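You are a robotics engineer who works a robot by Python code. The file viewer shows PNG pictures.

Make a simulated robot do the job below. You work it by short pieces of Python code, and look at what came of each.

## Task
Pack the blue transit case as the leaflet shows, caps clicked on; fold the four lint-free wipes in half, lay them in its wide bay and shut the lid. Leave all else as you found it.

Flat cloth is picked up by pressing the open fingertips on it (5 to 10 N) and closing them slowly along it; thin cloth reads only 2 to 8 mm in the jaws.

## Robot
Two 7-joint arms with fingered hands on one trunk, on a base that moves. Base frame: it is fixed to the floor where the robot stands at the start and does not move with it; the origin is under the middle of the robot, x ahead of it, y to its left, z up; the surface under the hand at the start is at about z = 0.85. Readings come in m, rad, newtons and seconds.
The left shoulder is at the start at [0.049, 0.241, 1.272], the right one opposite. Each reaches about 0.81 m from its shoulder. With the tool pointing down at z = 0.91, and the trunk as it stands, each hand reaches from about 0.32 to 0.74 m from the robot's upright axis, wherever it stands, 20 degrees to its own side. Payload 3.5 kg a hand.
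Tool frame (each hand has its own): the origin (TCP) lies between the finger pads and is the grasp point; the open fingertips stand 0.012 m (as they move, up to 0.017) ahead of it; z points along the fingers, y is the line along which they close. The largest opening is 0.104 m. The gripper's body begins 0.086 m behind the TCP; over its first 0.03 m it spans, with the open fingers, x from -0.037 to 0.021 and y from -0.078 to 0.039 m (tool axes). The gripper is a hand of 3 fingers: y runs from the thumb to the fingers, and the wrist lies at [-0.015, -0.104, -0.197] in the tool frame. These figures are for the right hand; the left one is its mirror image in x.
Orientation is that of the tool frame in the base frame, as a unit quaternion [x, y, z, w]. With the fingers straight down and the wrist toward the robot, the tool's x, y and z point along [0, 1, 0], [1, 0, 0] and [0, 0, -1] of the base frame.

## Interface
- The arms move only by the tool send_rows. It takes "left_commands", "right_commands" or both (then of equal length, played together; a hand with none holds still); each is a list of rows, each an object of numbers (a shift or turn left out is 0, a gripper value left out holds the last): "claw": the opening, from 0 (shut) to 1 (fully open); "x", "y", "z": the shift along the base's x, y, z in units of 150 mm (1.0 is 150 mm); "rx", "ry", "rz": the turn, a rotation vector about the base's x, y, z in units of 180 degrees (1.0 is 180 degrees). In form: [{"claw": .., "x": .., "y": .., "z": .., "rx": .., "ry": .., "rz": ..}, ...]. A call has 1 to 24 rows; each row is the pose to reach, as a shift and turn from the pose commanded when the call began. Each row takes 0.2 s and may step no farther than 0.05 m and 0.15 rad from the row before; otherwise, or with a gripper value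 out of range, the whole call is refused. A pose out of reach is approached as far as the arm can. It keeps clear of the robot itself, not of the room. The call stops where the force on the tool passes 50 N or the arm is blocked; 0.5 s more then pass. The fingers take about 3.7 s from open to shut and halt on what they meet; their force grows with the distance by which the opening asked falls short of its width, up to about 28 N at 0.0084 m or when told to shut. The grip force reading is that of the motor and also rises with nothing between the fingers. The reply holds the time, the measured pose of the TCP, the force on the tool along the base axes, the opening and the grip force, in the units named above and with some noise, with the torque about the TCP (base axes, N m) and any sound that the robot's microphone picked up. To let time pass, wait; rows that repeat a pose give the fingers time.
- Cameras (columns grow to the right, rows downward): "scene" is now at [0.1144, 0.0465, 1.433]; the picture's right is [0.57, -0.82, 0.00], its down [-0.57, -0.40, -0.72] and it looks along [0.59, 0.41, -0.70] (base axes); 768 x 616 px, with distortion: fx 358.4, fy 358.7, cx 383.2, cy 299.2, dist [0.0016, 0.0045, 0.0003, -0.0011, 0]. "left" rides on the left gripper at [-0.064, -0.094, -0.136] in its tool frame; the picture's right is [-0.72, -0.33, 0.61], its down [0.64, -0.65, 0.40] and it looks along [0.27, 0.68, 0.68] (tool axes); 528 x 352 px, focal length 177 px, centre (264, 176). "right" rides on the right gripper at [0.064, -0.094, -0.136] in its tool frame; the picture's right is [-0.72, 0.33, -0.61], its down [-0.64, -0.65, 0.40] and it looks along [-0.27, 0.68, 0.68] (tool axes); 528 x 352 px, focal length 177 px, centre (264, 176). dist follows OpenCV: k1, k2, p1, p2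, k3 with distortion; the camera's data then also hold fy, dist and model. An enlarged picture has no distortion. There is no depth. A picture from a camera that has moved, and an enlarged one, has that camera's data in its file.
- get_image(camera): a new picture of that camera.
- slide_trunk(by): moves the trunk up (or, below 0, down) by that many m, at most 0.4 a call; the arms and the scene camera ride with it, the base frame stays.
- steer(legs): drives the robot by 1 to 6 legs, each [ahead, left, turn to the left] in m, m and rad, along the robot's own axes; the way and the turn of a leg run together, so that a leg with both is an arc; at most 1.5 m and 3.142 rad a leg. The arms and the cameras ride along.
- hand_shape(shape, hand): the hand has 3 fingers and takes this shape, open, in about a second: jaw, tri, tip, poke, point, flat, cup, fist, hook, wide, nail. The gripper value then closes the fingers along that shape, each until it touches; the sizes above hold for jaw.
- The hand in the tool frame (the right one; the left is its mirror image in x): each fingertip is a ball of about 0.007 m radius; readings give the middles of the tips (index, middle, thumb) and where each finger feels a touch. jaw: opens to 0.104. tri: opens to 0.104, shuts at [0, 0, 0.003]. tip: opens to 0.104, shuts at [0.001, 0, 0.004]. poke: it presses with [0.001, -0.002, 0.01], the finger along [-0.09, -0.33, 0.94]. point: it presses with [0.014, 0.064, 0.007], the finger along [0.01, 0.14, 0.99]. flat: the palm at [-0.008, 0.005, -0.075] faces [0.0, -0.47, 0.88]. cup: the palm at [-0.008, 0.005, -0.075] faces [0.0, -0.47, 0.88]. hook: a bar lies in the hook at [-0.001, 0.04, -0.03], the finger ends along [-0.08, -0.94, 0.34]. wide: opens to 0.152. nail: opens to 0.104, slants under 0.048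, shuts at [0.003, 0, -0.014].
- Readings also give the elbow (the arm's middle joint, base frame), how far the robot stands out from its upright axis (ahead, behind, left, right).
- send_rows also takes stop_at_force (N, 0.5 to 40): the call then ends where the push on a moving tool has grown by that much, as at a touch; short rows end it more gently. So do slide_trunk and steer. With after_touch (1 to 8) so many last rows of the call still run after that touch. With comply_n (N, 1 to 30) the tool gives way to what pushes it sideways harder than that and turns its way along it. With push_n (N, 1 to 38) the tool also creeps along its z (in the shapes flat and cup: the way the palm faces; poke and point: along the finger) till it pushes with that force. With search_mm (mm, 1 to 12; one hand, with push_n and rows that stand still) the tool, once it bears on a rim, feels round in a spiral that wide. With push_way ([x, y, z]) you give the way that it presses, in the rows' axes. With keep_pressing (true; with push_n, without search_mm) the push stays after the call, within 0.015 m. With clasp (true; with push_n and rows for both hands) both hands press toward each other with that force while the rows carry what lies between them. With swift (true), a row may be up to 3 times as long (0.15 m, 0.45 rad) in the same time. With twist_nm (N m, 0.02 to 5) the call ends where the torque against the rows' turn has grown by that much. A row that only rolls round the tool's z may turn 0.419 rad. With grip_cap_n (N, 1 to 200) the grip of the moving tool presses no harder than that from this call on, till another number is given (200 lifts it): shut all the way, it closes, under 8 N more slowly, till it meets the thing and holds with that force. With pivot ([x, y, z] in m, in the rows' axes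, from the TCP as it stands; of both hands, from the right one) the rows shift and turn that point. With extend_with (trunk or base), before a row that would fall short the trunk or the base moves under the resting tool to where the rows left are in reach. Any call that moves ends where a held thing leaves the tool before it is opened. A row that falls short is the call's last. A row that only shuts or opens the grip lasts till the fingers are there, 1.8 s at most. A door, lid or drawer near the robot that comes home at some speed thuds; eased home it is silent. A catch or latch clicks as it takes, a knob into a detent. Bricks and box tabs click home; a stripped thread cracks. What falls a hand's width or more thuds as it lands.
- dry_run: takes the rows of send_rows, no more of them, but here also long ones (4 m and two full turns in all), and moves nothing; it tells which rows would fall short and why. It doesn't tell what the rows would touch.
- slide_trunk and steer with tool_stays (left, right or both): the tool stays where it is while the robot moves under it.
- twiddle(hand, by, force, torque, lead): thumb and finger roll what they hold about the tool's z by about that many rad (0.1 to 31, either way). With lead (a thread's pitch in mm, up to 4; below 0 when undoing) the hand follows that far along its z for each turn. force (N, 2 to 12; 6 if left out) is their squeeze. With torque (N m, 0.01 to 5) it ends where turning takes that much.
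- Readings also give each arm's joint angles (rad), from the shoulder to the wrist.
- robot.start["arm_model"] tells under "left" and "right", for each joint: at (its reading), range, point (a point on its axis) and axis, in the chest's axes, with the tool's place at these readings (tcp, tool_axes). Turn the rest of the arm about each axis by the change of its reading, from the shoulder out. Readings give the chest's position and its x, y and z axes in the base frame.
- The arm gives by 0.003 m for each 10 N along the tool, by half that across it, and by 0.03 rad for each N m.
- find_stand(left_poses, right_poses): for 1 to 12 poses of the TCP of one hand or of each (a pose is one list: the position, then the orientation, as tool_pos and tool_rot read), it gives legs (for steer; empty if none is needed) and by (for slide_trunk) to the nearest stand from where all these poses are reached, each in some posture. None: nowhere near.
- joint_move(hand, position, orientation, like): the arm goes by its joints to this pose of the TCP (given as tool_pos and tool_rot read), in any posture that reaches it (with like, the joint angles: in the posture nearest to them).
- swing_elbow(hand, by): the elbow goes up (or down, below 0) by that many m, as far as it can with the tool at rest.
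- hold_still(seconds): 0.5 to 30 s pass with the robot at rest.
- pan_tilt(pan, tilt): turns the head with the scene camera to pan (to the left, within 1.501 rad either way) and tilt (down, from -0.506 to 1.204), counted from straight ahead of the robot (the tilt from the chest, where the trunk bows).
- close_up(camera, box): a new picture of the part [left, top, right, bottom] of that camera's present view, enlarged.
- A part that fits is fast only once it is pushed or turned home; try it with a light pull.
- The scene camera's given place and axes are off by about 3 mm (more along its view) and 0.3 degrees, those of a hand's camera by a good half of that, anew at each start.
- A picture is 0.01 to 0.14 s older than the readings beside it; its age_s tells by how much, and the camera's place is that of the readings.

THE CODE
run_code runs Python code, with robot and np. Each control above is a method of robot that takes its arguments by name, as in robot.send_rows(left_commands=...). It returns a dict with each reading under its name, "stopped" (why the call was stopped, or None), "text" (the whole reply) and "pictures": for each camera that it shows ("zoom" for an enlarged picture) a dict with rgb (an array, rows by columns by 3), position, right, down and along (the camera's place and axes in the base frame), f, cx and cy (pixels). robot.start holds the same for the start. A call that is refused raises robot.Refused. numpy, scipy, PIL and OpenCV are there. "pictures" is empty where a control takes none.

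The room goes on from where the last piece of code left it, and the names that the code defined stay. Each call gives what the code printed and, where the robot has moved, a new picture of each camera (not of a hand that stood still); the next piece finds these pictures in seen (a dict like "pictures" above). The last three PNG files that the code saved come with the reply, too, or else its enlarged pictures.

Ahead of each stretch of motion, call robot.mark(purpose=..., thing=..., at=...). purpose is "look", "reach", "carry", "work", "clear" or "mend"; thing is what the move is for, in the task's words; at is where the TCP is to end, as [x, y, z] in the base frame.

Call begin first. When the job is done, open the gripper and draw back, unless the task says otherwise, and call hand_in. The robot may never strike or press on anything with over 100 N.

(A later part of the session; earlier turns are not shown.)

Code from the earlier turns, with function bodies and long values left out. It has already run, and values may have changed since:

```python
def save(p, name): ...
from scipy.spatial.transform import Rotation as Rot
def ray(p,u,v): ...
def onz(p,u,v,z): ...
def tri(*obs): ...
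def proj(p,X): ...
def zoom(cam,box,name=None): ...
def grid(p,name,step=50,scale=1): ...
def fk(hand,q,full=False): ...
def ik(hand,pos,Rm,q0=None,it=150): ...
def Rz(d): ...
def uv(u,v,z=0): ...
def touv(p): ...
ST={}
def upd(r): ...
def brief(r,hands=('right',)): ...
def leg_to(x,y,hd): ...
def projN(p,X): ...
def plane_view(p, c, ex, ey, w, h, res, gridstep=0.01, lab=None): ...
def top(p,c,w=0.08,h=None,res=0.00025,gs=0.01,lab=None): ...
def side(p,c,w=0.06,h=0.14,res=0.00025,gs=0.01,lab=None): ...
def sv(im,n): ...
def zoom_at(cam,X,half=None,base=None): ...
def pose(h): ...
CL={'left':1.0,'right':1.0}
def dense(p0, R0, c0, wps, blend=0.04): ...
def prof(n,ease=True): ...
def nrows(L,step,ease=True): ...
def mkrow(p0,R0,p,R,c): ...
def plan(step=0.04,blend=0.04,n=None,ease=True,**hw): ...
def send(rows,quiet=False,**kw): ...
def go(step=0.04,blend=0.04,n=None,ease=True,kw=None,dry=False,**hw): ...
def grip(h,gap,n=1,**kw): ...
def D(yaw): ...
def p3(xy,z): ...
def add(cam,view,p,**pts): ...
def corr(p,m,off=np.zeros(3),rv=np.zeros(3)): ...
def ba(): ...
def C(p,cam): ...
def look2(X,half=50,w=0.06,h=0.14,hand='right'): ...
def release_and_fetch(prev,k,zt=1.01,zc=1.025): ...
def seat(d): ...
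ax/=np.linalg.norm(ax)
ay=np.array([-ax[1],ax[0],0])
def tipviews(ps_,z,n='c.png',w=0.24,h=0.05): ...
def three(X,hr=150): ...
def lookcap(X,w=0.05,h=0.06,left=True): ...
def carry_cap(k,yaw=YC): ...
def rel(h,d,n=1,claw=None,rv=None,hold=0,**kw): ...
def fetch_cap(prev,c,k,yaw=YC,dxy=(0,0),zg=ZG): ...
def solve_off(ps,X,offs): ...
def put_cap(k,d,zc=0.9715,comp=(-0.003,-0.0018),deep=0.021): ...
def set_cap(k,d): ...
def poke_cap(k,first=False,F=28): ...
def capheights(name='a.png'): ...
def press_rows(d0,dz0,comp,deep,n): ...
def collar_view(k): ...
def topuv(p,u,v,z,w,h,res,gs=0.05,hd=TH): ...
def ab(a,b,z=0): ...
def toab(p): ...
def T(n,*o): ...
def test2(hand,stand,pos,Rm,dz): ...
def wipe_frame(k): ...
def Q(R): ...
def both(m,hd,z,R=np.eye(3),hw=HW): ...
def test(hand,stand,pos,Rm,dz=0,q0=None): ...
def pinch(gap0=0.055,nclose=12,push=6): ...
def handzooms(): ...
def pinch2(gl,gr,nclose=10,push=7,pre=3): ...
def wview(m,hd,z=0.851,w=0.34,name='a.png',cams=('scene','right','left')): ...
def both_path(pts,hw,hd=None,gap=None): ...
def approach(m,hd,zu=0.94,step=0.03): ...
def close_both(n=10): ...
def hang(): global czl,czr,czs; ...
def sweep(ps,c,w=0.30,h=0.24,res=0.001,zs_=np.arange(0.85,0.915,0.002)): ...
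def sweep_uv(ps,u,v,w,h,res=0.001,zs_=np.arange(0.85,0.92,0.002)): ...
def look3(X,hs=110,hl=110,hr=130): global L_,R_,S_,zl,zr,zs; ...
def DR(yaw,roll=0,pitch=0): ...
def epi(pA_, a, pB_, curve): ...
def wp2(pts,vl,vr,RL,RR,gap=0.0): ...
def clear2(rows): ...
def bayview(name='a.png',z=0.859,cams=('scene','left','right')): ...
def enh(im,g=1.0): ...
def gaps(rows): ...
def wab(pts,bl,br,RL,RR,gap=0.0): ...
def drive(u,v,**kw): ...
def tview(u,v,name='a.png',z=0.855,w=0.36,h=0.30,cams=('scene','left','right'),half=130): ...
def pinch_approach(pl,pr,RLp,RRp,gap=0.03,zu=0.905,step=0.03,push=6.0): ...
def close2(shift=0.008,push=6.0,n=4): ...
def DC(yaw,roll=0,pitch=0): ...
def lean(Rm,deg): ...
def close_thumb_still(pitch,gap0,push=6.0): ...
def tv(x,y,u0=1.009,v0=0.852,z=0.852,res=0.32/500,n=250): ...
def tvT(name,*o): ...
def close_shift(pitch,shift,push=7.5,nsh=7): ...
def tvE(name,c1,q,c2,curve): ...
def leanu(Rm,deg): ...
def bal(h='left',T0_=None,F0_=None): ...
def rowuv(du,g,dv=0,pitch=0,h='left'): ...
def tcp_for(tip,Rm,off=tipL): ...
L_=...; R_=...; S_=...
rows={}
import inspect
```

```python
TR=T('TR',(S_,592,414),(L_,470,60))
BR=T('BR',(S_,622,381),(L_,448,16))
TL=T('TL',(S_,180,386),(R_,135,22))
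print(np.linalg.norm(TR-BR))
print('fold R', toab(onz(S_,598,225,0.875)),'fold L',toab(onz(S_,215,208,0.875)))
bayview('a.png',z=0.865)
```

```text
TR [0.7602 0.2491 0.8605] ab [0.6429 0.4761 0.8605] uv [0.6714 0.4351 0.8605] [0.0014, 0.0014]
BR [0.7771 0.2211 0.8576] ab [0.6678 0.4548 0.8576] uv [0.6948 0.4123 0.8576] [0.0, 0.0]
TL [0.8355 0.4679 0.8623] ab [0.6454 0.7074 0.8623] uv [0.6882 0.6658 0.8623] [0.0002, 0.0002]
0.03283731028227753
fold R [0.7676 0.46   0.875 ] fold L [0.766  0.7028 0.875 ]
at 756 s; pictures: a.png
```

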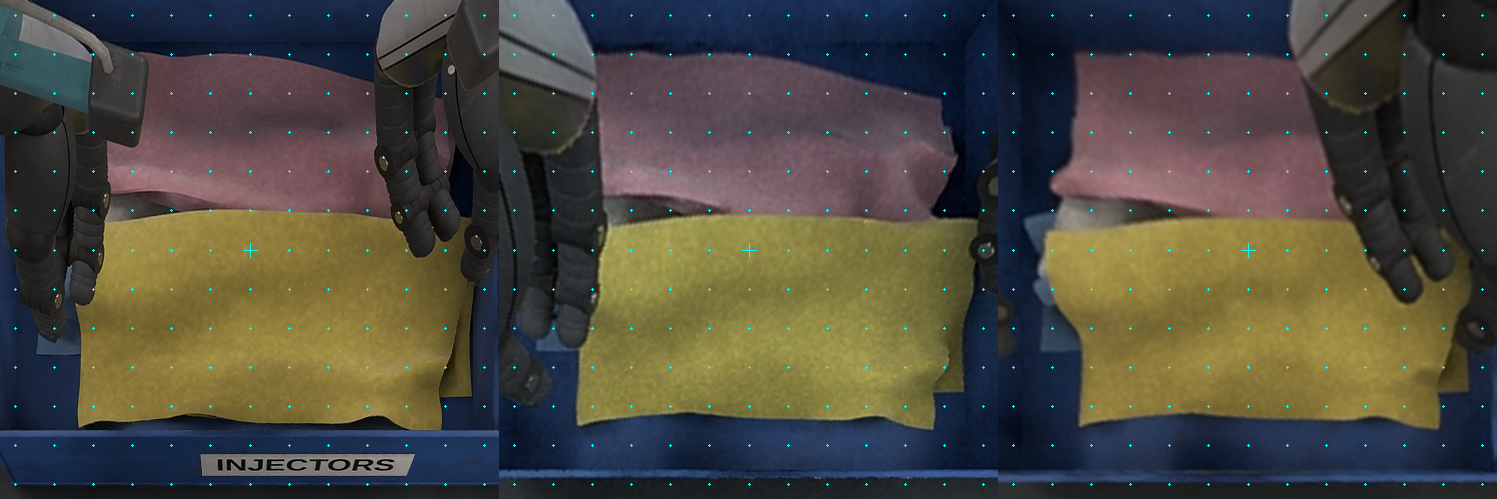

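```python
robot.mark(purpose='reach',thing='yellow wipe, overhanging corner',at=ab(0.651,0.485,0.866).tolist())
r=upd(robot.hand_shape(shape='poke',hand='right'))
print(r['text'])
print([k for k in r.keys()])
```

```text
time: 757.9
left_tool_pos: [0.853, 0.4559, 0.9496]
left_tool_rot: [0.864, 0.467, -0.09, -0.167]
left_ft_force: [0.3, -1.3, 0.2]
left_wrist_torque: [0.22, 0.03, 0.0]
left_finger_gap: 0.0158
left_gripper_force: 0.1
left_shape: jaw
left_fingertips: [[-0.006, 0.0153, 0.0039], [0.0109, 0.0144, 0.005], [-0.0002, -0.0156, 0.0034]]
left_joint angles: [1.237, 0.435, -1.244, 1.73, 0.998, -1.585, 0.855]
left_elbow: [0.783, 0.752, 1.131]
right_tool_pos: [0.8095, 0.2505, 0.9584]
right_tool_rot: [0.578, 0.789, -0.167, -0.121]
right_ft_force: [-0.1, -0.8, -0.5]
right_wrist_torque: [0.09, 0.01, 0.02]
right_finger_gap: 0.0
right_gripper_force: 0.1
right_shape: poke
right_fingertips: [[0.0021, 0.0063, 0.0047], [-0.0093, -0.0026, -0.0425], [0.0115, 0.001, -0.0375]]
right_joint angles: [1.436, 0.611, -1.454, 1.712, 1.26, -1.382, 0.536]
right_elbow: [0.59, 0.045, 1.184]
trunk travel left (down, up): [-0.338, 0.416]
robot x, y, heading: [0.3868, 0.5036, -0.259]
stands out: [0.55, 0.24, 0.41, 0.46]
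chest position: [0.4225, 0.4928, 1.2438]
chest axes: [[0.9619, -0.2548, -0.099], [0.2561, 0.9667, 0.0], [0.0957, -0.0254, 0.9951]]
head pan, tilt: [0.002, 0.799]
['stopped', 'text', 'time', 'left_tool_pos', 'left_tool_rot', 'left_ft_force', 'left_wrist_torque', 'left_finger_gap', 'left_gripper_force', 'left_shape', 'left_fingertips', 'left_joint angles', 'left_elbow', 'right_tool_pos', 'right_tool_rot', 'right_ft_force', 'right_wrist_torque', 'right_finger_gap', 'right_gripper_force', 'right_shape', 'right_fingertips', 'right_joint angles', 'right_elbow', 'trunk travel left (down, up)', 'robot x, y, heading', 'stands out', 'chest position', 'chest axes', 'head pan, tilt', 'pictures']
at 758 s; pictures: scene, right
```

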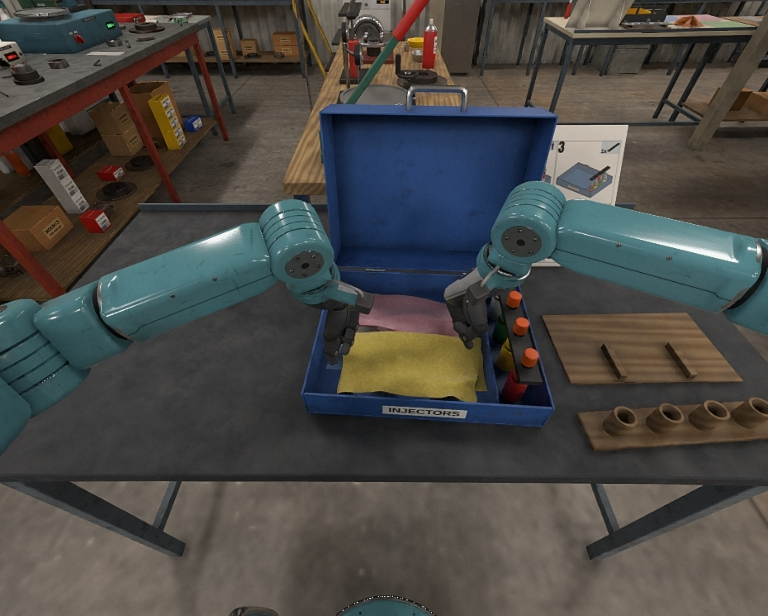

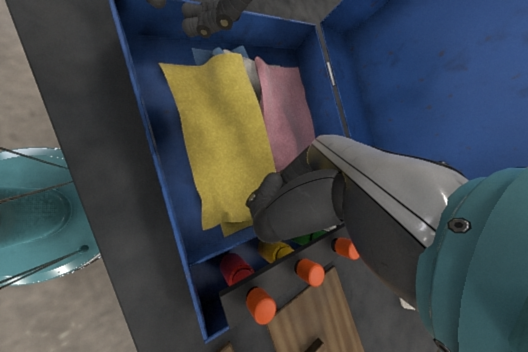

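```python
ball=np.array(ST['right_fingertips'][0])
def abv(v): return np.array([v@ax,v@ay,v[2]])
body=np.array([[x,y,z] for x in(-0.037,0.021) for y in(-0.078,0.039) for z in(-0.086,)]+[[0.064,-0.094,-0.136],[-0.015,-0.104,-0.197],[0,-0.04,-0.06],[-0.02,-0.02,-0.05],[-0.02,0.03,-0.04]])
for o in [(36,0,-24),(36,10,-20),(36,-10,-20),(25,10,-18),(25,-10,-18)]:
    Rm=DC(*o); p=ab(0.666,0.468,0.864)-Rm@ball
    print(o,'z',abv(Rm[:,2]).round(2))
    print(np.array([toab(p+Rm@q) for q in body]).round(3).tolist())
```

```text
(36, 0, -24) z [-0.33 -0.24 -0.91]
[[0.657, 0.413, 0.981], [0.743, 0.476, 0.934], [0.622, 0.46, 0.981], [0.709, 0.523, 0.934], [0.602, 0.498, 1.033], [0.661, 0.443, 1.093], [0.654, 0.457, 0.942], [0.678, 0.449, 0.925], [0.711, 0.474, 0.895]]
(36, 10, -20) z [-0.37 -0.07 -0.93]
[[0.661, 0.392, 0.97], [0.746, 0.463, 0.93], [0.628, 0.439, 0.98], [0.713, 0.509, 0.94], [0.61, 0.467, 1.039], [0.671, 0.402, 1.085], [0.658, 0.443, 0.939], [0.68, 0.438, 0.92], [0.713, 0.468, 0.894]]
(36, -10, -20) z [-0.18 -0.33 -0.93]
[[0.638, 0.425, 0.983], [0.731, 0.484, 0.944], [0.604, 0.471, 0.973], [0.697, 0.53, 0.934], [0.576, 0.514, 1.017], [0.625, 0.466, 1.091], [0.642, 0.465, 0.94], [0.668, 0.455, 0.927], [0.706, 0.477, 0.901]]
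(25, 10, -18) z [-0.35  0.02 -0.94]
[[0.643, 0.393, 0.968], [0.741, 0.446, 0.932], [0.619, 0.445, 0.978], [0.717, 0.498, 0.942], [0.605, 0.475, 1.037], [0.651, 0.399, 1.084], [0.651, 0.444, 0.938], [0.672, 0.435, 0.919], [0.711, 0.458, 0.895]]
(25, -10, -18) z [-0.21 -0.28 -0.94]
[[0.627, 0.429, 0.981], [0.73, 0.47, 0.946], [0.603, 0.481, 0.971], [0.706, 0.522, 0.936], [0.581, 0.527, 1.016], [0.618, 0.47, 1.089], [0.64, 0.468, 0.939], [0.663, 0.454, 0.927], [0.706, 0.469, 0.902]]
at 758 s; pictures: none, as the robot has not moved
```

```python
Rk=DC(30,-13,-20)
tgt=ab(0.652,0.486,0.877)-Rk@ball
mid=ab(0.66,0.488,0.92)-Rk@ball
rows=plan(step=0.03,blend=0.02,right=[(mid,Rk,None),(tgt,Rk,None)]) if False else None
print(CL)
```

```text
{'left': 0.15384615384615385, 'right': 0.21153846153846154}
at 758 s; pictures: none, as the robot has not moved
```

```python
rows=plan(step=0.025,blend=0.02,right=[(mid,Rk,None),(tgt,Rk,None)])
for w in rows['right']: w.pop('claw')
c=clear2(rows); print(c)
d=robot.dry_run(right_commands=rows['right']); print(d['text'])
if min(c)>0.07 and 'short' not in d['text'].replace('none fall','').replace('No row would fall short',''):
    r=send(rows)
    p,Rm=pose('right'); print(toab(p+Rm@np.array(ST['right_fingertips'][0])))
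    look3(ab(0.655,0.48,0.865),hs=64,hl=50,hr=70)
```

```text
[0.119, 0.114, 0.112, 0.116, 0.125, 0.132, 0.135]
every row is in reach
right fingertips at the last pose, as now bent (base frame): [[0.773, 0.256, 0.877], [0.78, 0.257, 0.925], [0.778, 0.276, 0.916]]
t=759.8 stop=None | right pos [0.7682 0.2543 0.8834] F [-0.1 -0.7  0.3] T [0.08 0.01 0.04] gap 0.0000 gf 0.0
[0.6476 0.4841 0.8797]
at 760 s; pictures: scene, right, a.png, b.png, c.png
```

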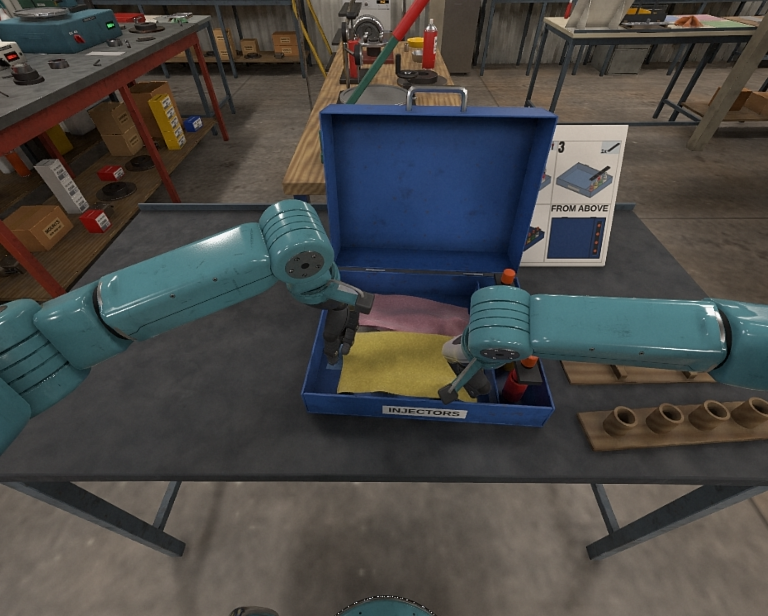

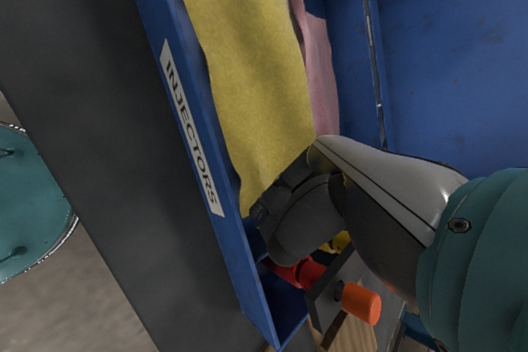

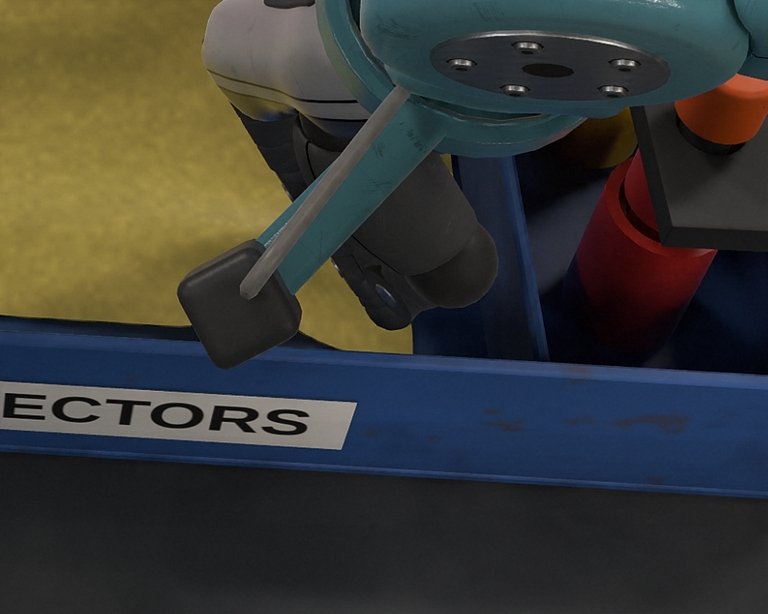

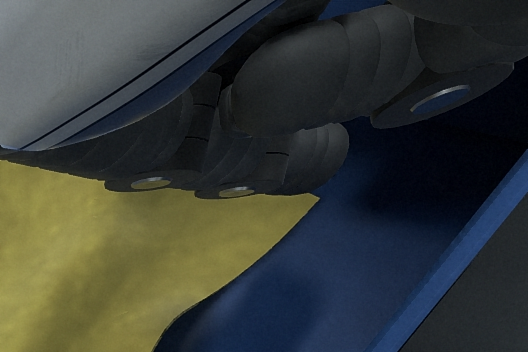

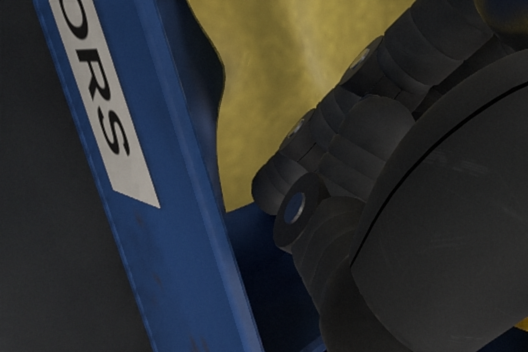

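```python
robot.mark(purpose='work',thing='yellow wipe, even the folded corner',at=ab(0.667,0.470,0.868).tolist())
print(ST['right_fingertips'])
p,Rm=pose('right'); ball=np.array(ST['right_fingertips'][0])
b0=p+Rm@ball
def sh(d): return dict(x=float(d[0]/0.15),y=float(d[1]/0.15),z=float(d[2]/0.15))
rows=[sh(ab(0.6515,0.486,0.872)-b0),sh(ab(0.6515,0.486,0.868)-b0),sh(ab(0.6515,0.486,0.865)-b0),sh(ab(0.6515,0.486,0.863)-b0)]
r=send({'right':rows},stop_at_force=3)
p,Rm=pose('right'); print(toab(p+Rm@np.array(ST['right_fingertips'][0])))
look3(ab(0.655,0.48,0.865),hs=64,hl=50,hr=70)
```

```text
[[0.002, 0.0004, 0.0034], [-0.0086, -0.0042, -0.047], [0.0062, -0.003, -0.0411]]
t=761.8 stop=stopped in row 4 (right hand): the force on the tool changed by as much as was asked; the commanded pose now lies on the row's line, as far along as the tool got | right pos [0.7727 0.2549 0.868 ] F [-0.8 -0.6  2.3] T [ 0.08 -0.01  0.04] gap 0.0000 gf 0.2 | right_touch: [[0.0048, 0.0029, 0.0109], None, None]
[0.6509 0.4851 0.8649]
at 762 s; pictures: scene, right, a.png, b.png, c.png
```

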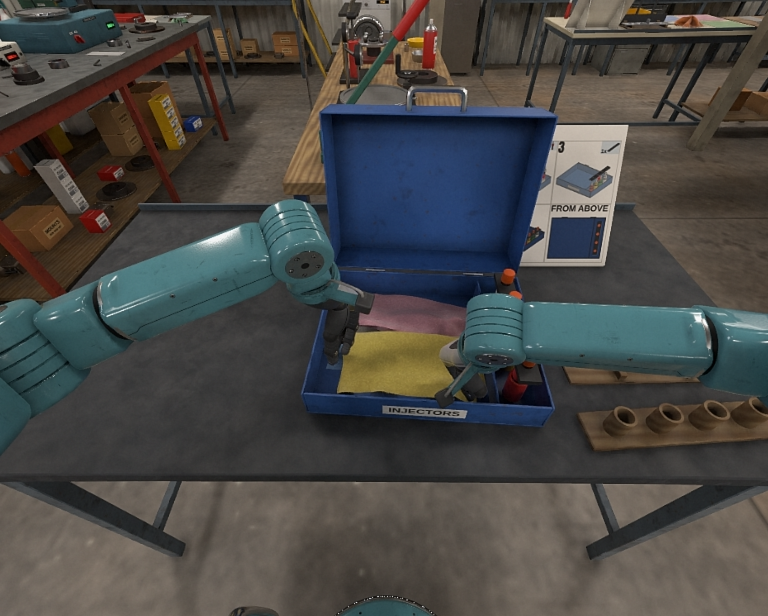

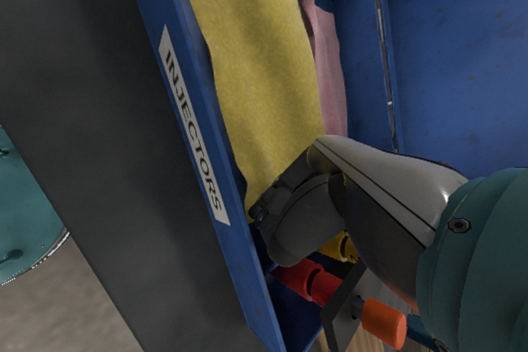

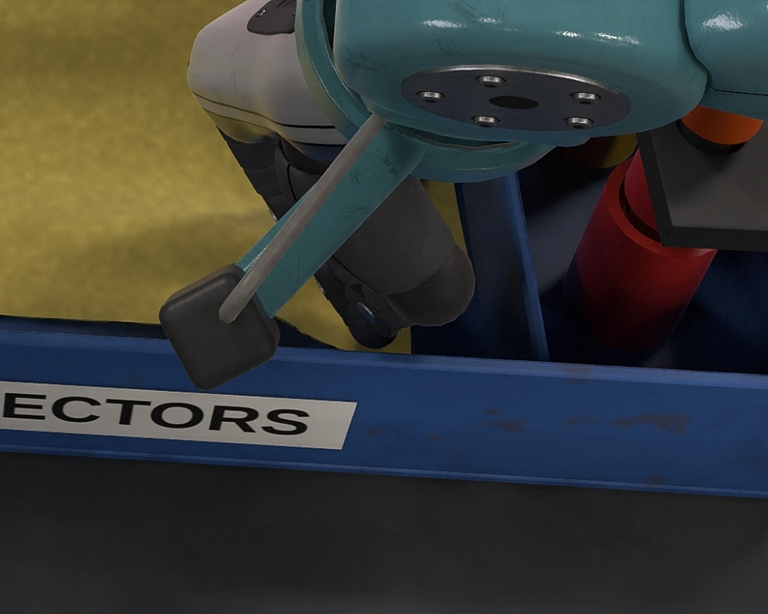

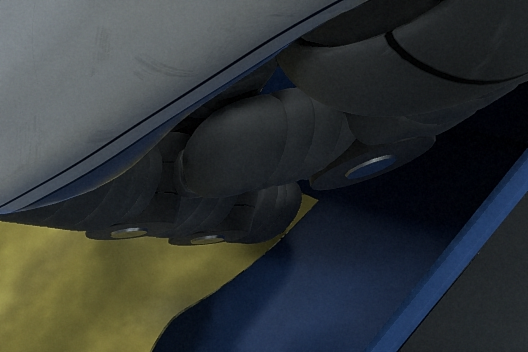

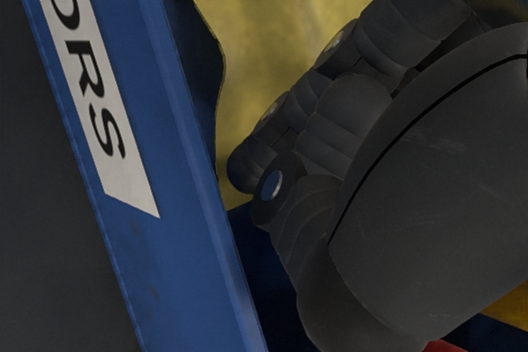

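```python
dv=0.017*np.array(ax)-0.016*np.array(ay)
rows=[sh(dv*t) for t in (0.15,0.35,0.55,0.75,0.9,1.0)]
r=send({'right':rows},push_n=3,push_way=[0,0,-1])
p,Rm=pose('right'); print(toab(p+Rm@np.array(ST['right_fingertips'][0])))
look3(ab(0.665,0.47,0.865),hs=64,hl=50,hr=70)
zh=zoom_at('scene',ab(0.99,0.563,1.215),half=64); save(zh,'c.png')
```

```text
t=763.5 stop=None | right pos [0.7839 0.2348 0.8686] F [-2.   0.1  3.3] T [ 0.03 -0.12  0.03] gap 0.0000 gf 0.0 | right_touch: [[0.0049, 0.0037, 0.0114], None, None]
[0.6674 0.4708 0.8655]
at 764 s; pictures: scene, right, a.png, b.png, c.png
```

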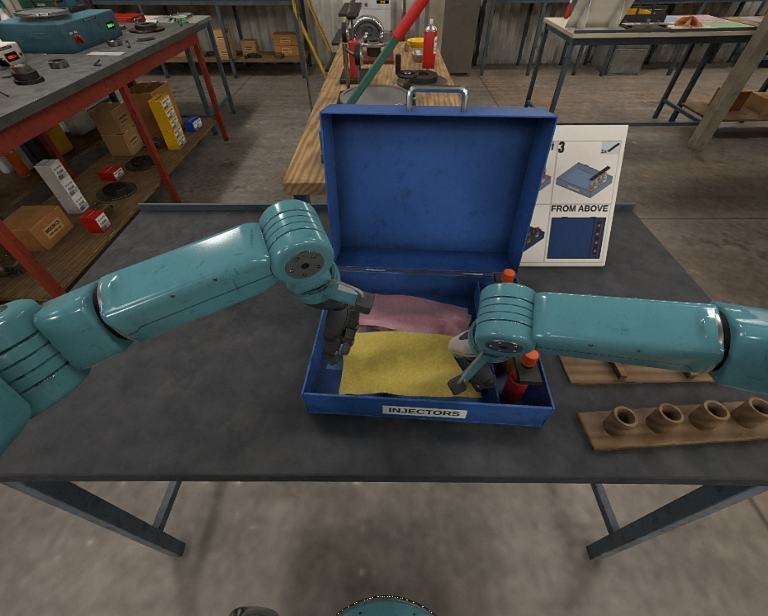

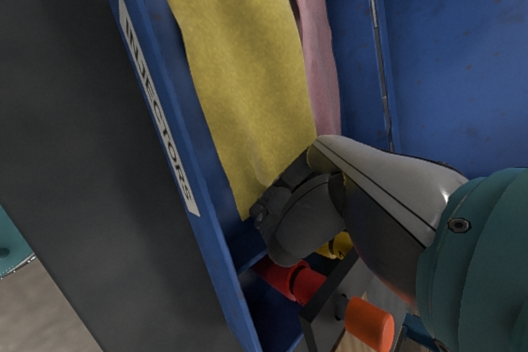

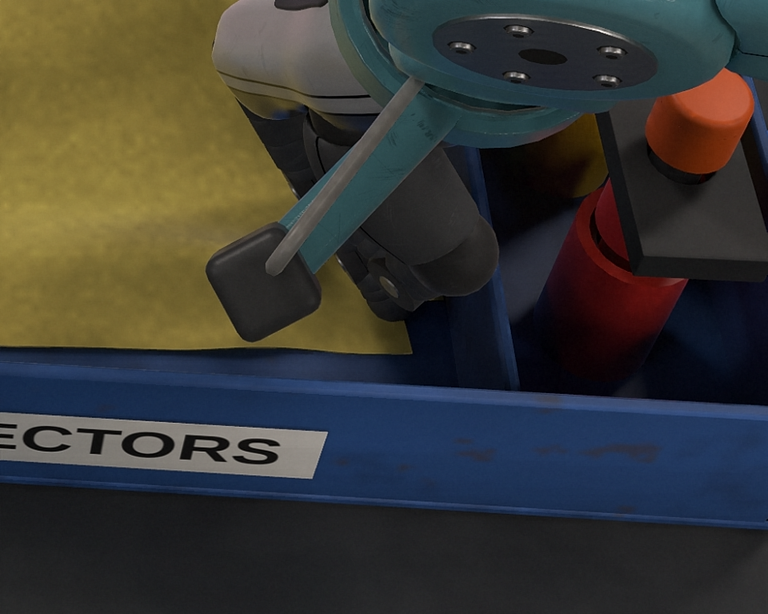

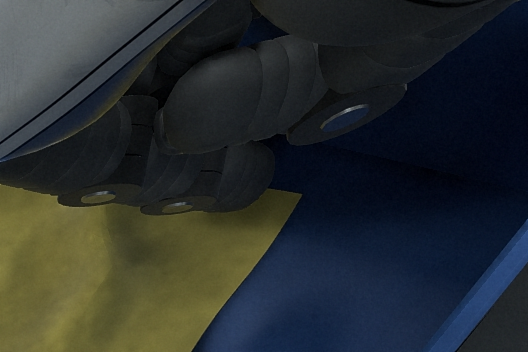

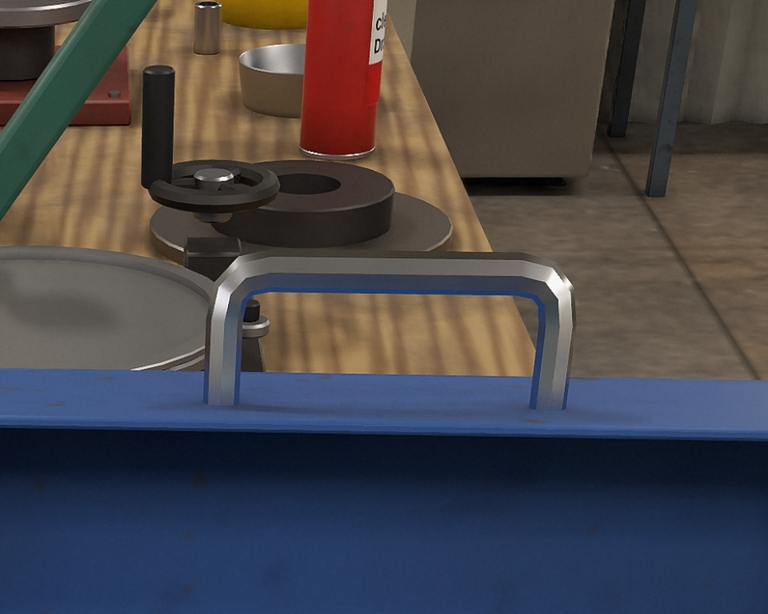

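```python
T('TR',(S_,412,353),(L_,301,194))
HNG=np.array([0.90,0.915]); B0=np.array([0.99,1.226])
RR=np.linalg.norm(B0-HNG); PH0=np.degrees(np.arctan2(*(B0-HNG)[::-1])); print(RR,PH0)
def Rlid(pitch,side=0):
    # closing axis square to the bar; side>0 swings the wrist toward -b
    R0=DC(0,0,pitch)
    return R0@Rot.from_rotvec([0,np.radians(side),0]).as_matrix()
print(abv(Rlid(30,15)[:,2]))
def barpos(ph,b=0.563): return ab(HNG[0]+RR*np.cos(np.radians(ph)),b,HNG[1]+RR*np.sin(np.radians(ph)))
def dry(h,wps):
    p0,R0=pose(h)
    rows=[mkrow(p0,R0,p,Rm,0.3) for p,Rm in wps]
    for w in rows: w.pop('claw')
    return robot.dry_run(**{h+'_commands':rows})['text']
for p0_,p1_,s0,s1 in [(30,62,10,15),(25,65,15,20),(30,55,10,25)]:
    wps=[(ab(0.68,0.49,0.99),Rk),(ab(0.86,0.56,1.27),Rlid(p0_,s0))]
    for t in np.linspace(0,1,12):
        tt=np.clip((t-0.25)/0.75,0,1)
        wps.append((barpos(PH0+102*t),Rlid(p0_+(p1_-p0_)*tt,s0+(s1-s0)*tt)))
    print(p0_,p1_,s0,s1,dry('right',wps))
```

```text
TR [0.7692 0.2338 0.856 ] ab [0.6563 0.4643 0.856 ] uv [0.6839 0.4225 0.856 ] [0.0, 0.0]
0.3237607141084291 73.86013465658384
[ 0.4833  0.2588 -0.8365]
30 62 10 15 right hand would fall short: row 10, 11, 12, 13, 14 (row 10: joint 4 at its end (1 is at the shoulder); short by 0.016 m and 0.017 rad; another posture of the arm reaches the last pose; with extend_with the robot looks for a place from which the rows are in reach)
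right fingertips at the last pose, as now bent (base frame): [[0.728, 0.354, 0.936], [0.681, 0.345, 0.954], [0.688, 0.36, 0.954]]
25 65 15 20 right hand would fall short: row 10, 11, 12, 13 (row 10: joint 4 at its end (1 is at the shoulder); short by 0.027 m and 0.035 rad; another posture of the arm reaches the last pose; with extend_with the robot looks for a place from which the rows are in reach)
right fingertips at the last pose, as now bent (base frame): [[0.728, 0.354, 0.936], [0.68, 0.341, 0.951], [0.686, 0.356, 0.951]]
30 55 10 25 right hand would fall short: row 10, 11, 12, 13, 14 (row 10: joint 4 at its end (1 is at the shoulder); short by 0.025 m and 0.035 rad; another posture of the arm reaches the last pose; with extend_with the robot looks for a place from which the rows are in reach)
right fingertips at the last pose, as now bent (base frame): [[0.727, 0.355, 0.936], [0.684, 0.336, 0.956], [0.689, 0.352, 0.957]]
at 764 s; pictures: scene
```

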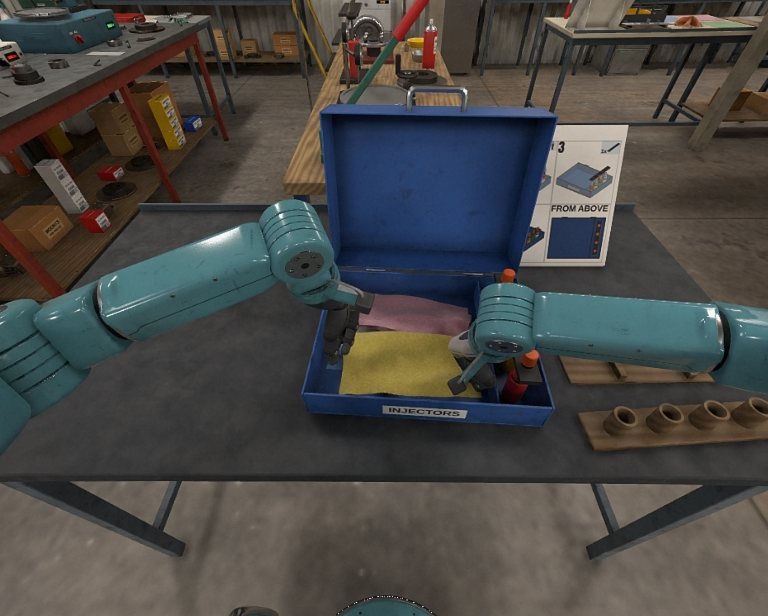

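```python
def arc(p0_,p1_,s0,s1,n=12):
    out=[]
    for t in np.linspace(0,1,n):
        tt=np.clip((t-0.25)/0.75,0,1)
        out.append((barpos(PH0+102*t),Rlid(p0_+(p1_-p0_)*tt,s0+(s1-s0)*tt)))
    return out
for prm in [(32,62,8,8),(32,55,5,5),(35,60,10,15)]:
    ps=[list(map(float,p))+list(map(float,Rot.from_matrix(Rm).as_quat())) for p,Rm in arc(*prm)]
    print(prm,robot.find_stand(right_poses=ps)['text'])
am=robot.start['arm_model']['right']; print(am)
print(robot.start['chest position'],robot.start['chest axes'])
```

```text
(32, 62, 8, 8) legs: [[0.0, 0.0, 0.262]]
by: 0.1
(32, 55, 5, 5) legs: [[0.0, 0.0, 0.262]]
by: 0.1
(35, 60, 10, 15) legs: [[0.0, 0.0, 0.262]]
by: 0.1
{'at': [0.94073, 0.17837, -0.67056, 1.74166, 0.27925, -1.79507, 0.70564], 'range': [[-1.15192, 2.96706], [-0.40143, 2.56563], [-2.56563, 2.56563], [0.03491, 2.51327], [-2.86234, 2.86234], [-2.00713, 2.00713], [-3.00197, 3.00197]], 'point': [[0.02, -0.1735, 0.0], [0.02, -0.2405, 0.0], [0.0919, -0.2566, -0.0525], [0.2756, -0.2765, -0.1586], [0.3371, -0.2221, -0.1136], [0.4143, -0.1023, 0.0111], [0.4508, -0.1023, -0.0301]], 'axis': [[0.0, -1.0, 0.0], [-0.5892, 0.0, -0.808], [0.7952, -0.1774, -0.5799], [0.2538, -0.771, 0.584], [0.4075, 0.6329, 0.6584], [0.4858, -0.7607, 0.4306], [0.6633, 0.0, -0.7484]], 'slides': [False, False, False, False, False, False, False], 'tcp': [0.5341, -0.0873, -0.1773], 'tool_axes': [[-0.0006, 1.0, -0.0006], [0.9968, 0.0006, 0.0794], [0.0794, -0.0005, -0.9968]]}
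[0.0286, -0.0, 1.2739] [[0.9968, 0.0, -0.0795], [0.0, 1.0, 0.0], [0.0795, 0.0, 0.9968]]
at 764 s; pictures: scene
```

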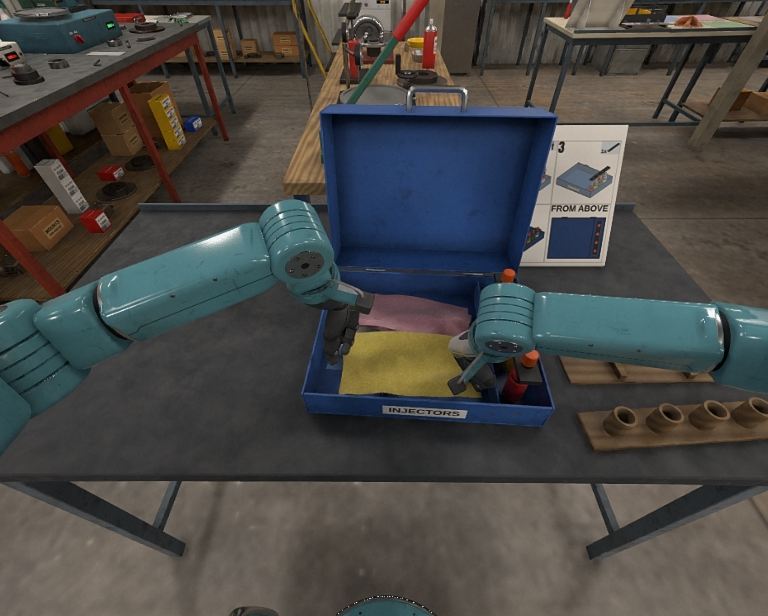

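```python
from scipy.optimize import least_squares
AT=np.array(am['at']); RG=np.array(am['range']); PT=np.array(am['point']); AXS=np.array(am['axis']); AXS/=np.linalg.norm(AXS,axis=1)[:,None]
def fkR(q):
    Rm=np.eye(3); t=np.zeros(3); pts=[]
    for i in range(7):
        pts.append(Rm@PT[i]+t)
        Ri=Rot.from_rotvec(AXS[i]*(q[i]-AT[i])).as_matrix()
        t=t+Rm@(PT[i]-Ri@PT[i]); Rm=Rm@Ri
    return Rm@np.array(am['tcp'])+t, Rm@np.array(am['tool_axes']).T, pts
cp=np.array(ST['chest position']); cR=np.array(ST['chest axes']).T
q0=np.array(ST['right_joint angles']); p,Rm,pts=fkR(q0); print(cp+cR@p, pose('right')[0], cp+cR@pts[3])
bx,by_,bh=ST['robot x, y, heading']
def chest(by,fw=0,turn=0,lf=0):
    z=1.2438+by; bow=max(0.099-0.65*by,0); x=0.0373-0.29*min(by,0.152)
    Rz=Rot.from_rotvec([0,0,bh+turn]).as_matrix(); Rz0=Rot.from_rotvec([0,0,bh]).as_matrix()
    return np.array([bx,by_,0])+Rz0@np.array([fw,lf,0])+Rz@np.array([x,0,z]), Rz@Rot.from_rotvec([0,bow,0]).as_matrix()
def ikR(p,Rm,ch,q):
    c,cR=ch; pl=cR.T@(p-c); Rl=cR.T@Rm
    def f(x):
        a,b,_=fkR(x); return np.r_[(a-pl)*10,Rot.from_matrix(b@Rl.T).as_rotvec()*2,0.01*(x-q)]
    s=least_squares(f,np.clip(q,RG[:,0]+0.06,RG[:,1]-0.06),bounds=(RG[:,0]+0.05,RG[:,1]-0.05))
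    a,b,pts=fkR(s.x); return s.x,np.linalg.norm(a-pl),c+cR@pts[3],c+cR@pts[5]
for st,prm in [((0.1,0,0),(38,60,5,5)),((0.08,0,0),(38,55,5,5)),((0.1,0,0.262),(32,60,5,5)),((0.13,0.04,0),(32,60,5,5)),((0.12,0.0,0),(42,58,8,5))]:
    q=q0.copy(); out=[]
    for p,Rm in arc(*prm):
        q,e,el,wr=ikR(p,Rm,chest(*st),q); out.append((round(e,3),round(q[3],2)))
    print(st,prm,out,'last q',q.round(2),'elbow',toab(el),'wrist',toab(wr))
```

```text
[0.7842 0.2353 0.869 ] [0.7839 0.2348 0.8686] [0.5782 0.0467 1.1479]
(0.1, 0, 0) (38, 60, 5, 5) [(np.float64(0.0), np.float64(0.72)), (np.float64(0.0), np.float64(1.18)), (np.float64(0.0), np.float64(1.5)), (np.float64(0.0), np.float64(1.75)), (np.float64(0.0), np.float64(1.97)), (np.float64(0.0), np.float64(2.13)), (np.float64(0.0), np.float64(2.22)), (np.float64(0.0), np.float64(2.25)), (np.float64(0.0), np.float64(2.19)), (np.float64(0.0), np.float64(2.06)), (np.float64(0.0), np.float64(1.86)), (np.float64(0.0), np.float64(1.61))] last q [ 0.74  0.27 -2.15  1.61 -0.99 -1.93  2.13] elbow [0.4346 0.3156 1.1063] wrist [0.3558 0.5308 0.9455]
(0.08, 0, 0) (38, 55, 5, 5) [(np.float64(0.0), np.float64(0.8)), (np.float64(0.0), np.float64(1.22)), (np.float64(0.0), np.float64(1.53)), (np.float64(0.0), np.float64(1.78)), (np.float64(0.0), np.float64(2.0)), (np.float64(0.0), np.float64(2.16)), (np.float64(0.0), np.float64(2.27)), (np.float64(0.0), np.float64(2.32)), (np.float64(0.0), np.float64(2.28)), (np.float64(0.0), np.float64(2.18)), (np.float64(0.0), np.float64(2.01)), (np.float64(0.0), np.float64(1.79))] last q [ 0.8   0.32 -2.14  1.79 -0.93 -1.93  2.04] elbow [0.4512 0.3031 1.0977] wrist [0.3572 0.5308 0.9648]
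(0.1, 0, 0.262) (32, 60, 5, 5) [(np.float64(0.0), np.float64(1.22)), (np.float64(0.0), np.float64(1.52)), (np.float64(0.0), np.float64(1.78)), (np.float64(0.0), np.float64(2.0)), (np.float64(0.0), np.float64(2.21)), (np.float64(0.0), np.float64(2.36)), (np.float64(0.0), np.float64(2.45)), (np.float64(0.0), np.float64(2.44)), (np.float64(0.0), np.float64(2.35)), (np.float64(0.0), np.float64(2.19)), (np.float64(0.0), np.float64(1.97)), (np.float64(0.0), np.float64(1.7))] last q [ 0.46  0.48 -1.84  1.7  -1.22 -1.95  2.02] elbow [0.4503 0.3067 1.0841] wrist [0.3558 0.5308 0.9455]
(0.13, 0.04, 0) (32, 60, 5, 5) [(np.float64(0.0), np.float64(0.94)), (np.float64(0.0), np.float64(1.32)), (np.float64(0.0), np.float64(1.6)), (np.float64(0.0), np.float64(1.84)), (np.float64(0.0), np.float64(2.05)), (np.float64(0.0), np.float64(2.2)), (np.float64(0.0), np.float64(2.28)), (np.float64(0.0), np.float64(2.27)), (np.float64(0.0), np.float64(2.18)), (np.float64(0.0), np.float64(2.02)), (np.float64(0.0), np.float64(1.79)), (np.float64(0.0), np.float64(1.49))] last q [ 0.6   0.24 -2.15  1.49 -1.06 -1.94  2.17] elbow [0.4369 0.324  1.1158] wrist [0.3558 0.5308 0.9455]
(0.12, 0.0, 0) (42, 58, 8, 5) [(np.float64(0.0), np.float64(0.71)), (np.float64(0.0), np.float64(1.18)), (np.float64(0.0), np.float64(1.49)), (np.float64(0.0), np.float64(1.74)), (np.float64(0.0), np.float64(1.95)), (np.float64(0.0), np.float64(2.09)), (np.float64(0.0), np.float64(2.17)), (np.float64(0.0), np.float64(2.19)), (np.float64(0.0), np.float64(2.12)), (np.float64(0.0), np.float64(1.99)), (np.float64(0.0), np.float64(1.79)), (np.float64(0.0), np.float64(1.54))] last q [ 0.62  0.3  -2.01  1.54 -1.07 -1.79  2.12] elbow [0.4053 0.3055 1.112 ] wrist [0.3561 0.5308 0.9532]
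at 764 s; pictures: none, as the robot has not moved
```

```python
robot.mark(purpose='clear',thing='wipes in the wide bay',at=(pose('right')[0]+[0,0,0.09]).tolist())
r=upd(robot.slide_trunk(by=0.09)); brief(r,('left','right'))
print(ST['chest position'],ST['chest axes'])
print(toab(pose('right')[0]),toab(pose('left')[0]))
look3(ab(0.72,0.59,0.87),hs=120,hl=130,hr=130)
for prm in [(35,58,5,5),(35,62,10,15),(38,52,5,5)]:
    wps=[(ab(0.70,0.50,1.05),Rk),(ab(0.88,0.56,1.27),Rlid(prm[0],prm[2]))]+arc(*prm)
    print(prm,dry('right',wps))
```

```text
t=765.3 stop=None | left pos [0.8536 0.4564 1.0389] F [-0.3 -1.9  0.3] T [ 0.35 -0.08  0.03] gap 0.0158 gf 0.1 | right pos [0.7843 0.2341 0.9563] F [-0.4 -0.5 -0.4] T [ 0.02 -0.07  0.04] gap 0.0000 gf 0.1
[0.4054, 0.4973, 1.3333] [[0.9655, -0.2558, -0.0488], [0.2561, 0.9667, 0.0], [0.0471, -0.0125, 0.9988]]
[0.6705 0.4694 0.9563] [0.6662 0.7022 1.0389]
(35, 58, 5, 5) every row is in reach
right fingertips at the last pose, as now bent (base frame): [[0.728, 0.354, 0.939], [0.681, 0.354, 0.96], [0.691, 0.367, 0.958]]
(35, 62, 10, 15) every row is in reach
right fingertips at the last pose, as now bent (base frame): [[0.728, 0.355, 0.939], [0.68, 0.346, 0.956], [0.687, 0.36, 0.956]]
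(38, 52, 5, 5) right hand would fall short: row 12, 13, 14 (row 12: the arm would meet the robot's body; short by 0.041 m and 0.017 rad; another posture of the arm reaches the last pose; with extend_with the robot looks for a place from which the rows are in reach)
right fingertips at the last pose, as now bent (base frame): [[0.728, 0.354, 0.938], [0.684, 0.353, 0.964], [0.693, 0.366, 0.962]]
at 765 s; pictures: scene, right, left, a.png, b.png, c.png
```

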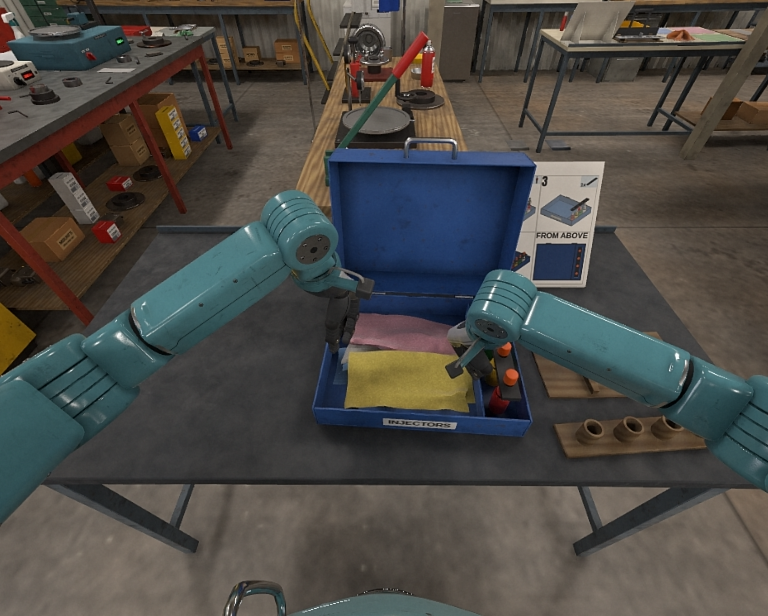

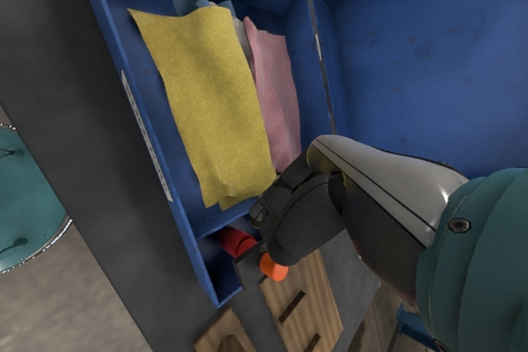

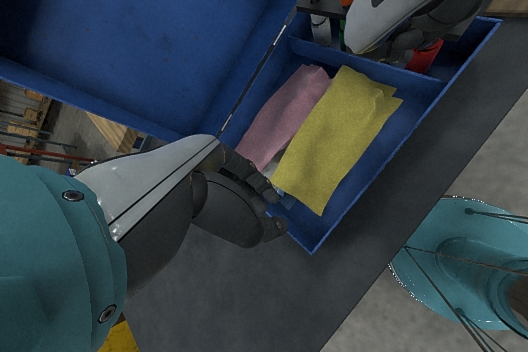

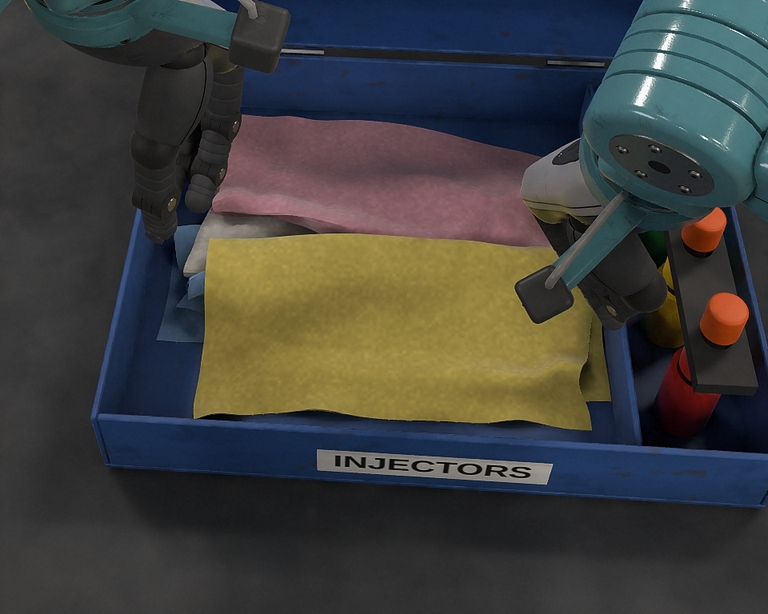

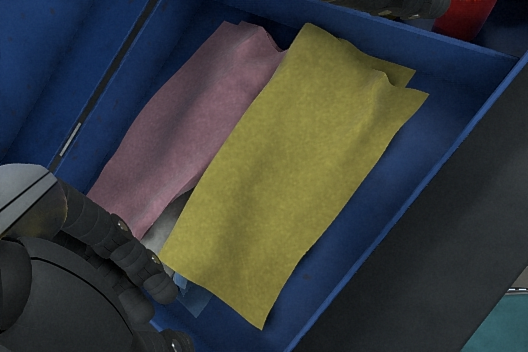

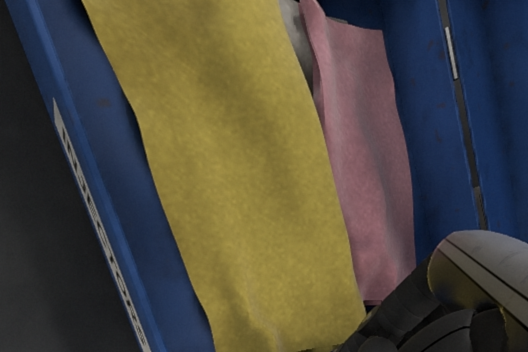

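```python
TR=T('TR',(S_,591,430),(L_,429,93))
BR=T('BR',(S_,610,401),(L_,415,70))
TL=T('TL',(S_,194,418),(L_,262,330))
print(np.linalg.norm(TR-BR))
T('hingeL right end',(S_,324,52),(L_,80,123),(R_,454,78))
zh2=zoom_at('scene',ab(0.99,0.563,1.215),half=64); save(zh2,'a.png')
zq=zoom_at('scene',ab(0.90,0.563,0.915),half=100); save(zq,'b.png')
```

```text
TR [0.7668 0.2371 0.8553] ab [0.653  0.4667 0.8553] uv [0.6808 0.4251 0.8553] [0.0007, 0.0007]
BR [0.7815 0.218  0.855 ] ab [0.6729 0.4532 0.855 ] uv [0.6999 0.4104 0.855 ] [0.0006, 0.0006]
TL [0.8298 0.4659 0.8635] ab [0.6406 0.7037 0.8635] uv [0.6832 0.6624 0.8635] [0.0001, 0.0001]
0.024053309178126134
hingeL right end [1.06   0.326  0.9142] ab [0.9032 0.6435 0.9142] uv [0.9415 0.586  0.9142] [0.0008, 0.0007, 0.0006]
at 765 s; pictures: a.png, b.png
```

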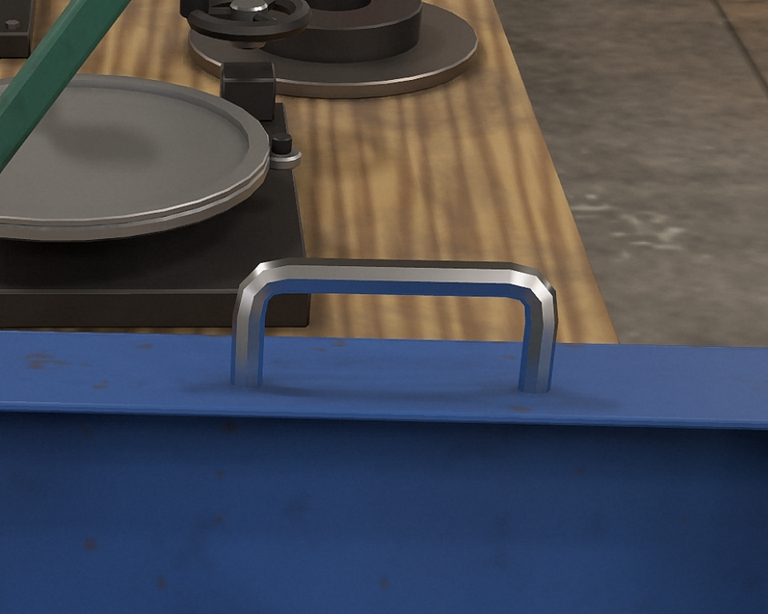

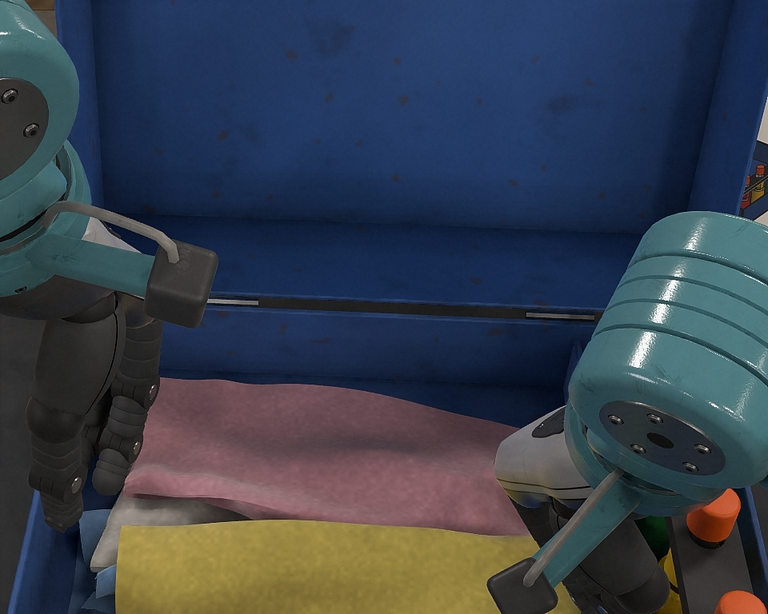

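```python
A_,B_=C(zh,'scene'),C(zh2,'scene')
T('footL',(A_,222,402),(B_,247,382)); T('footR',(A_,548,406),(B_,535,388)); T('bar',(A_,392,272),(B_,397,277))
T('barL',(A_,232,282),(B_,257,283)); T('barR',(A_,553,286),(B_,537,288))
```

```text
footL [1.1253 0.2668 1.1964] ab [0.9839 0.6079 1.1964] uv [1.0199 0.5454 1.1964] [0.0, 0.0]
footR [1.0962 0.182  1.1971] ab [0.983  0.5183 1.1971] uv [1.0133 0.456  1.1971] [0.0001, 0.0001]
bar [1.116  0.2234 1.2279] ab [0.9887 0.5638 1.2279] uv [1.0219 0.5011 1.2279] [0.0001, 0.0001]
barL [1.1312 0.2632 1.2244] ab [0.9906 0.6063 1.2244] uv [1.0265 0.5434 1.2244] [0.0002, 0.0002]
barR [1.1052 0.1814 1.2243] ab [0.9916 0.5205 1.2243] uv [1.0222 0.4577 1.2243] [0.0001, 0.0001]
at 765 s; pictures: none, as the robot has not moved
```

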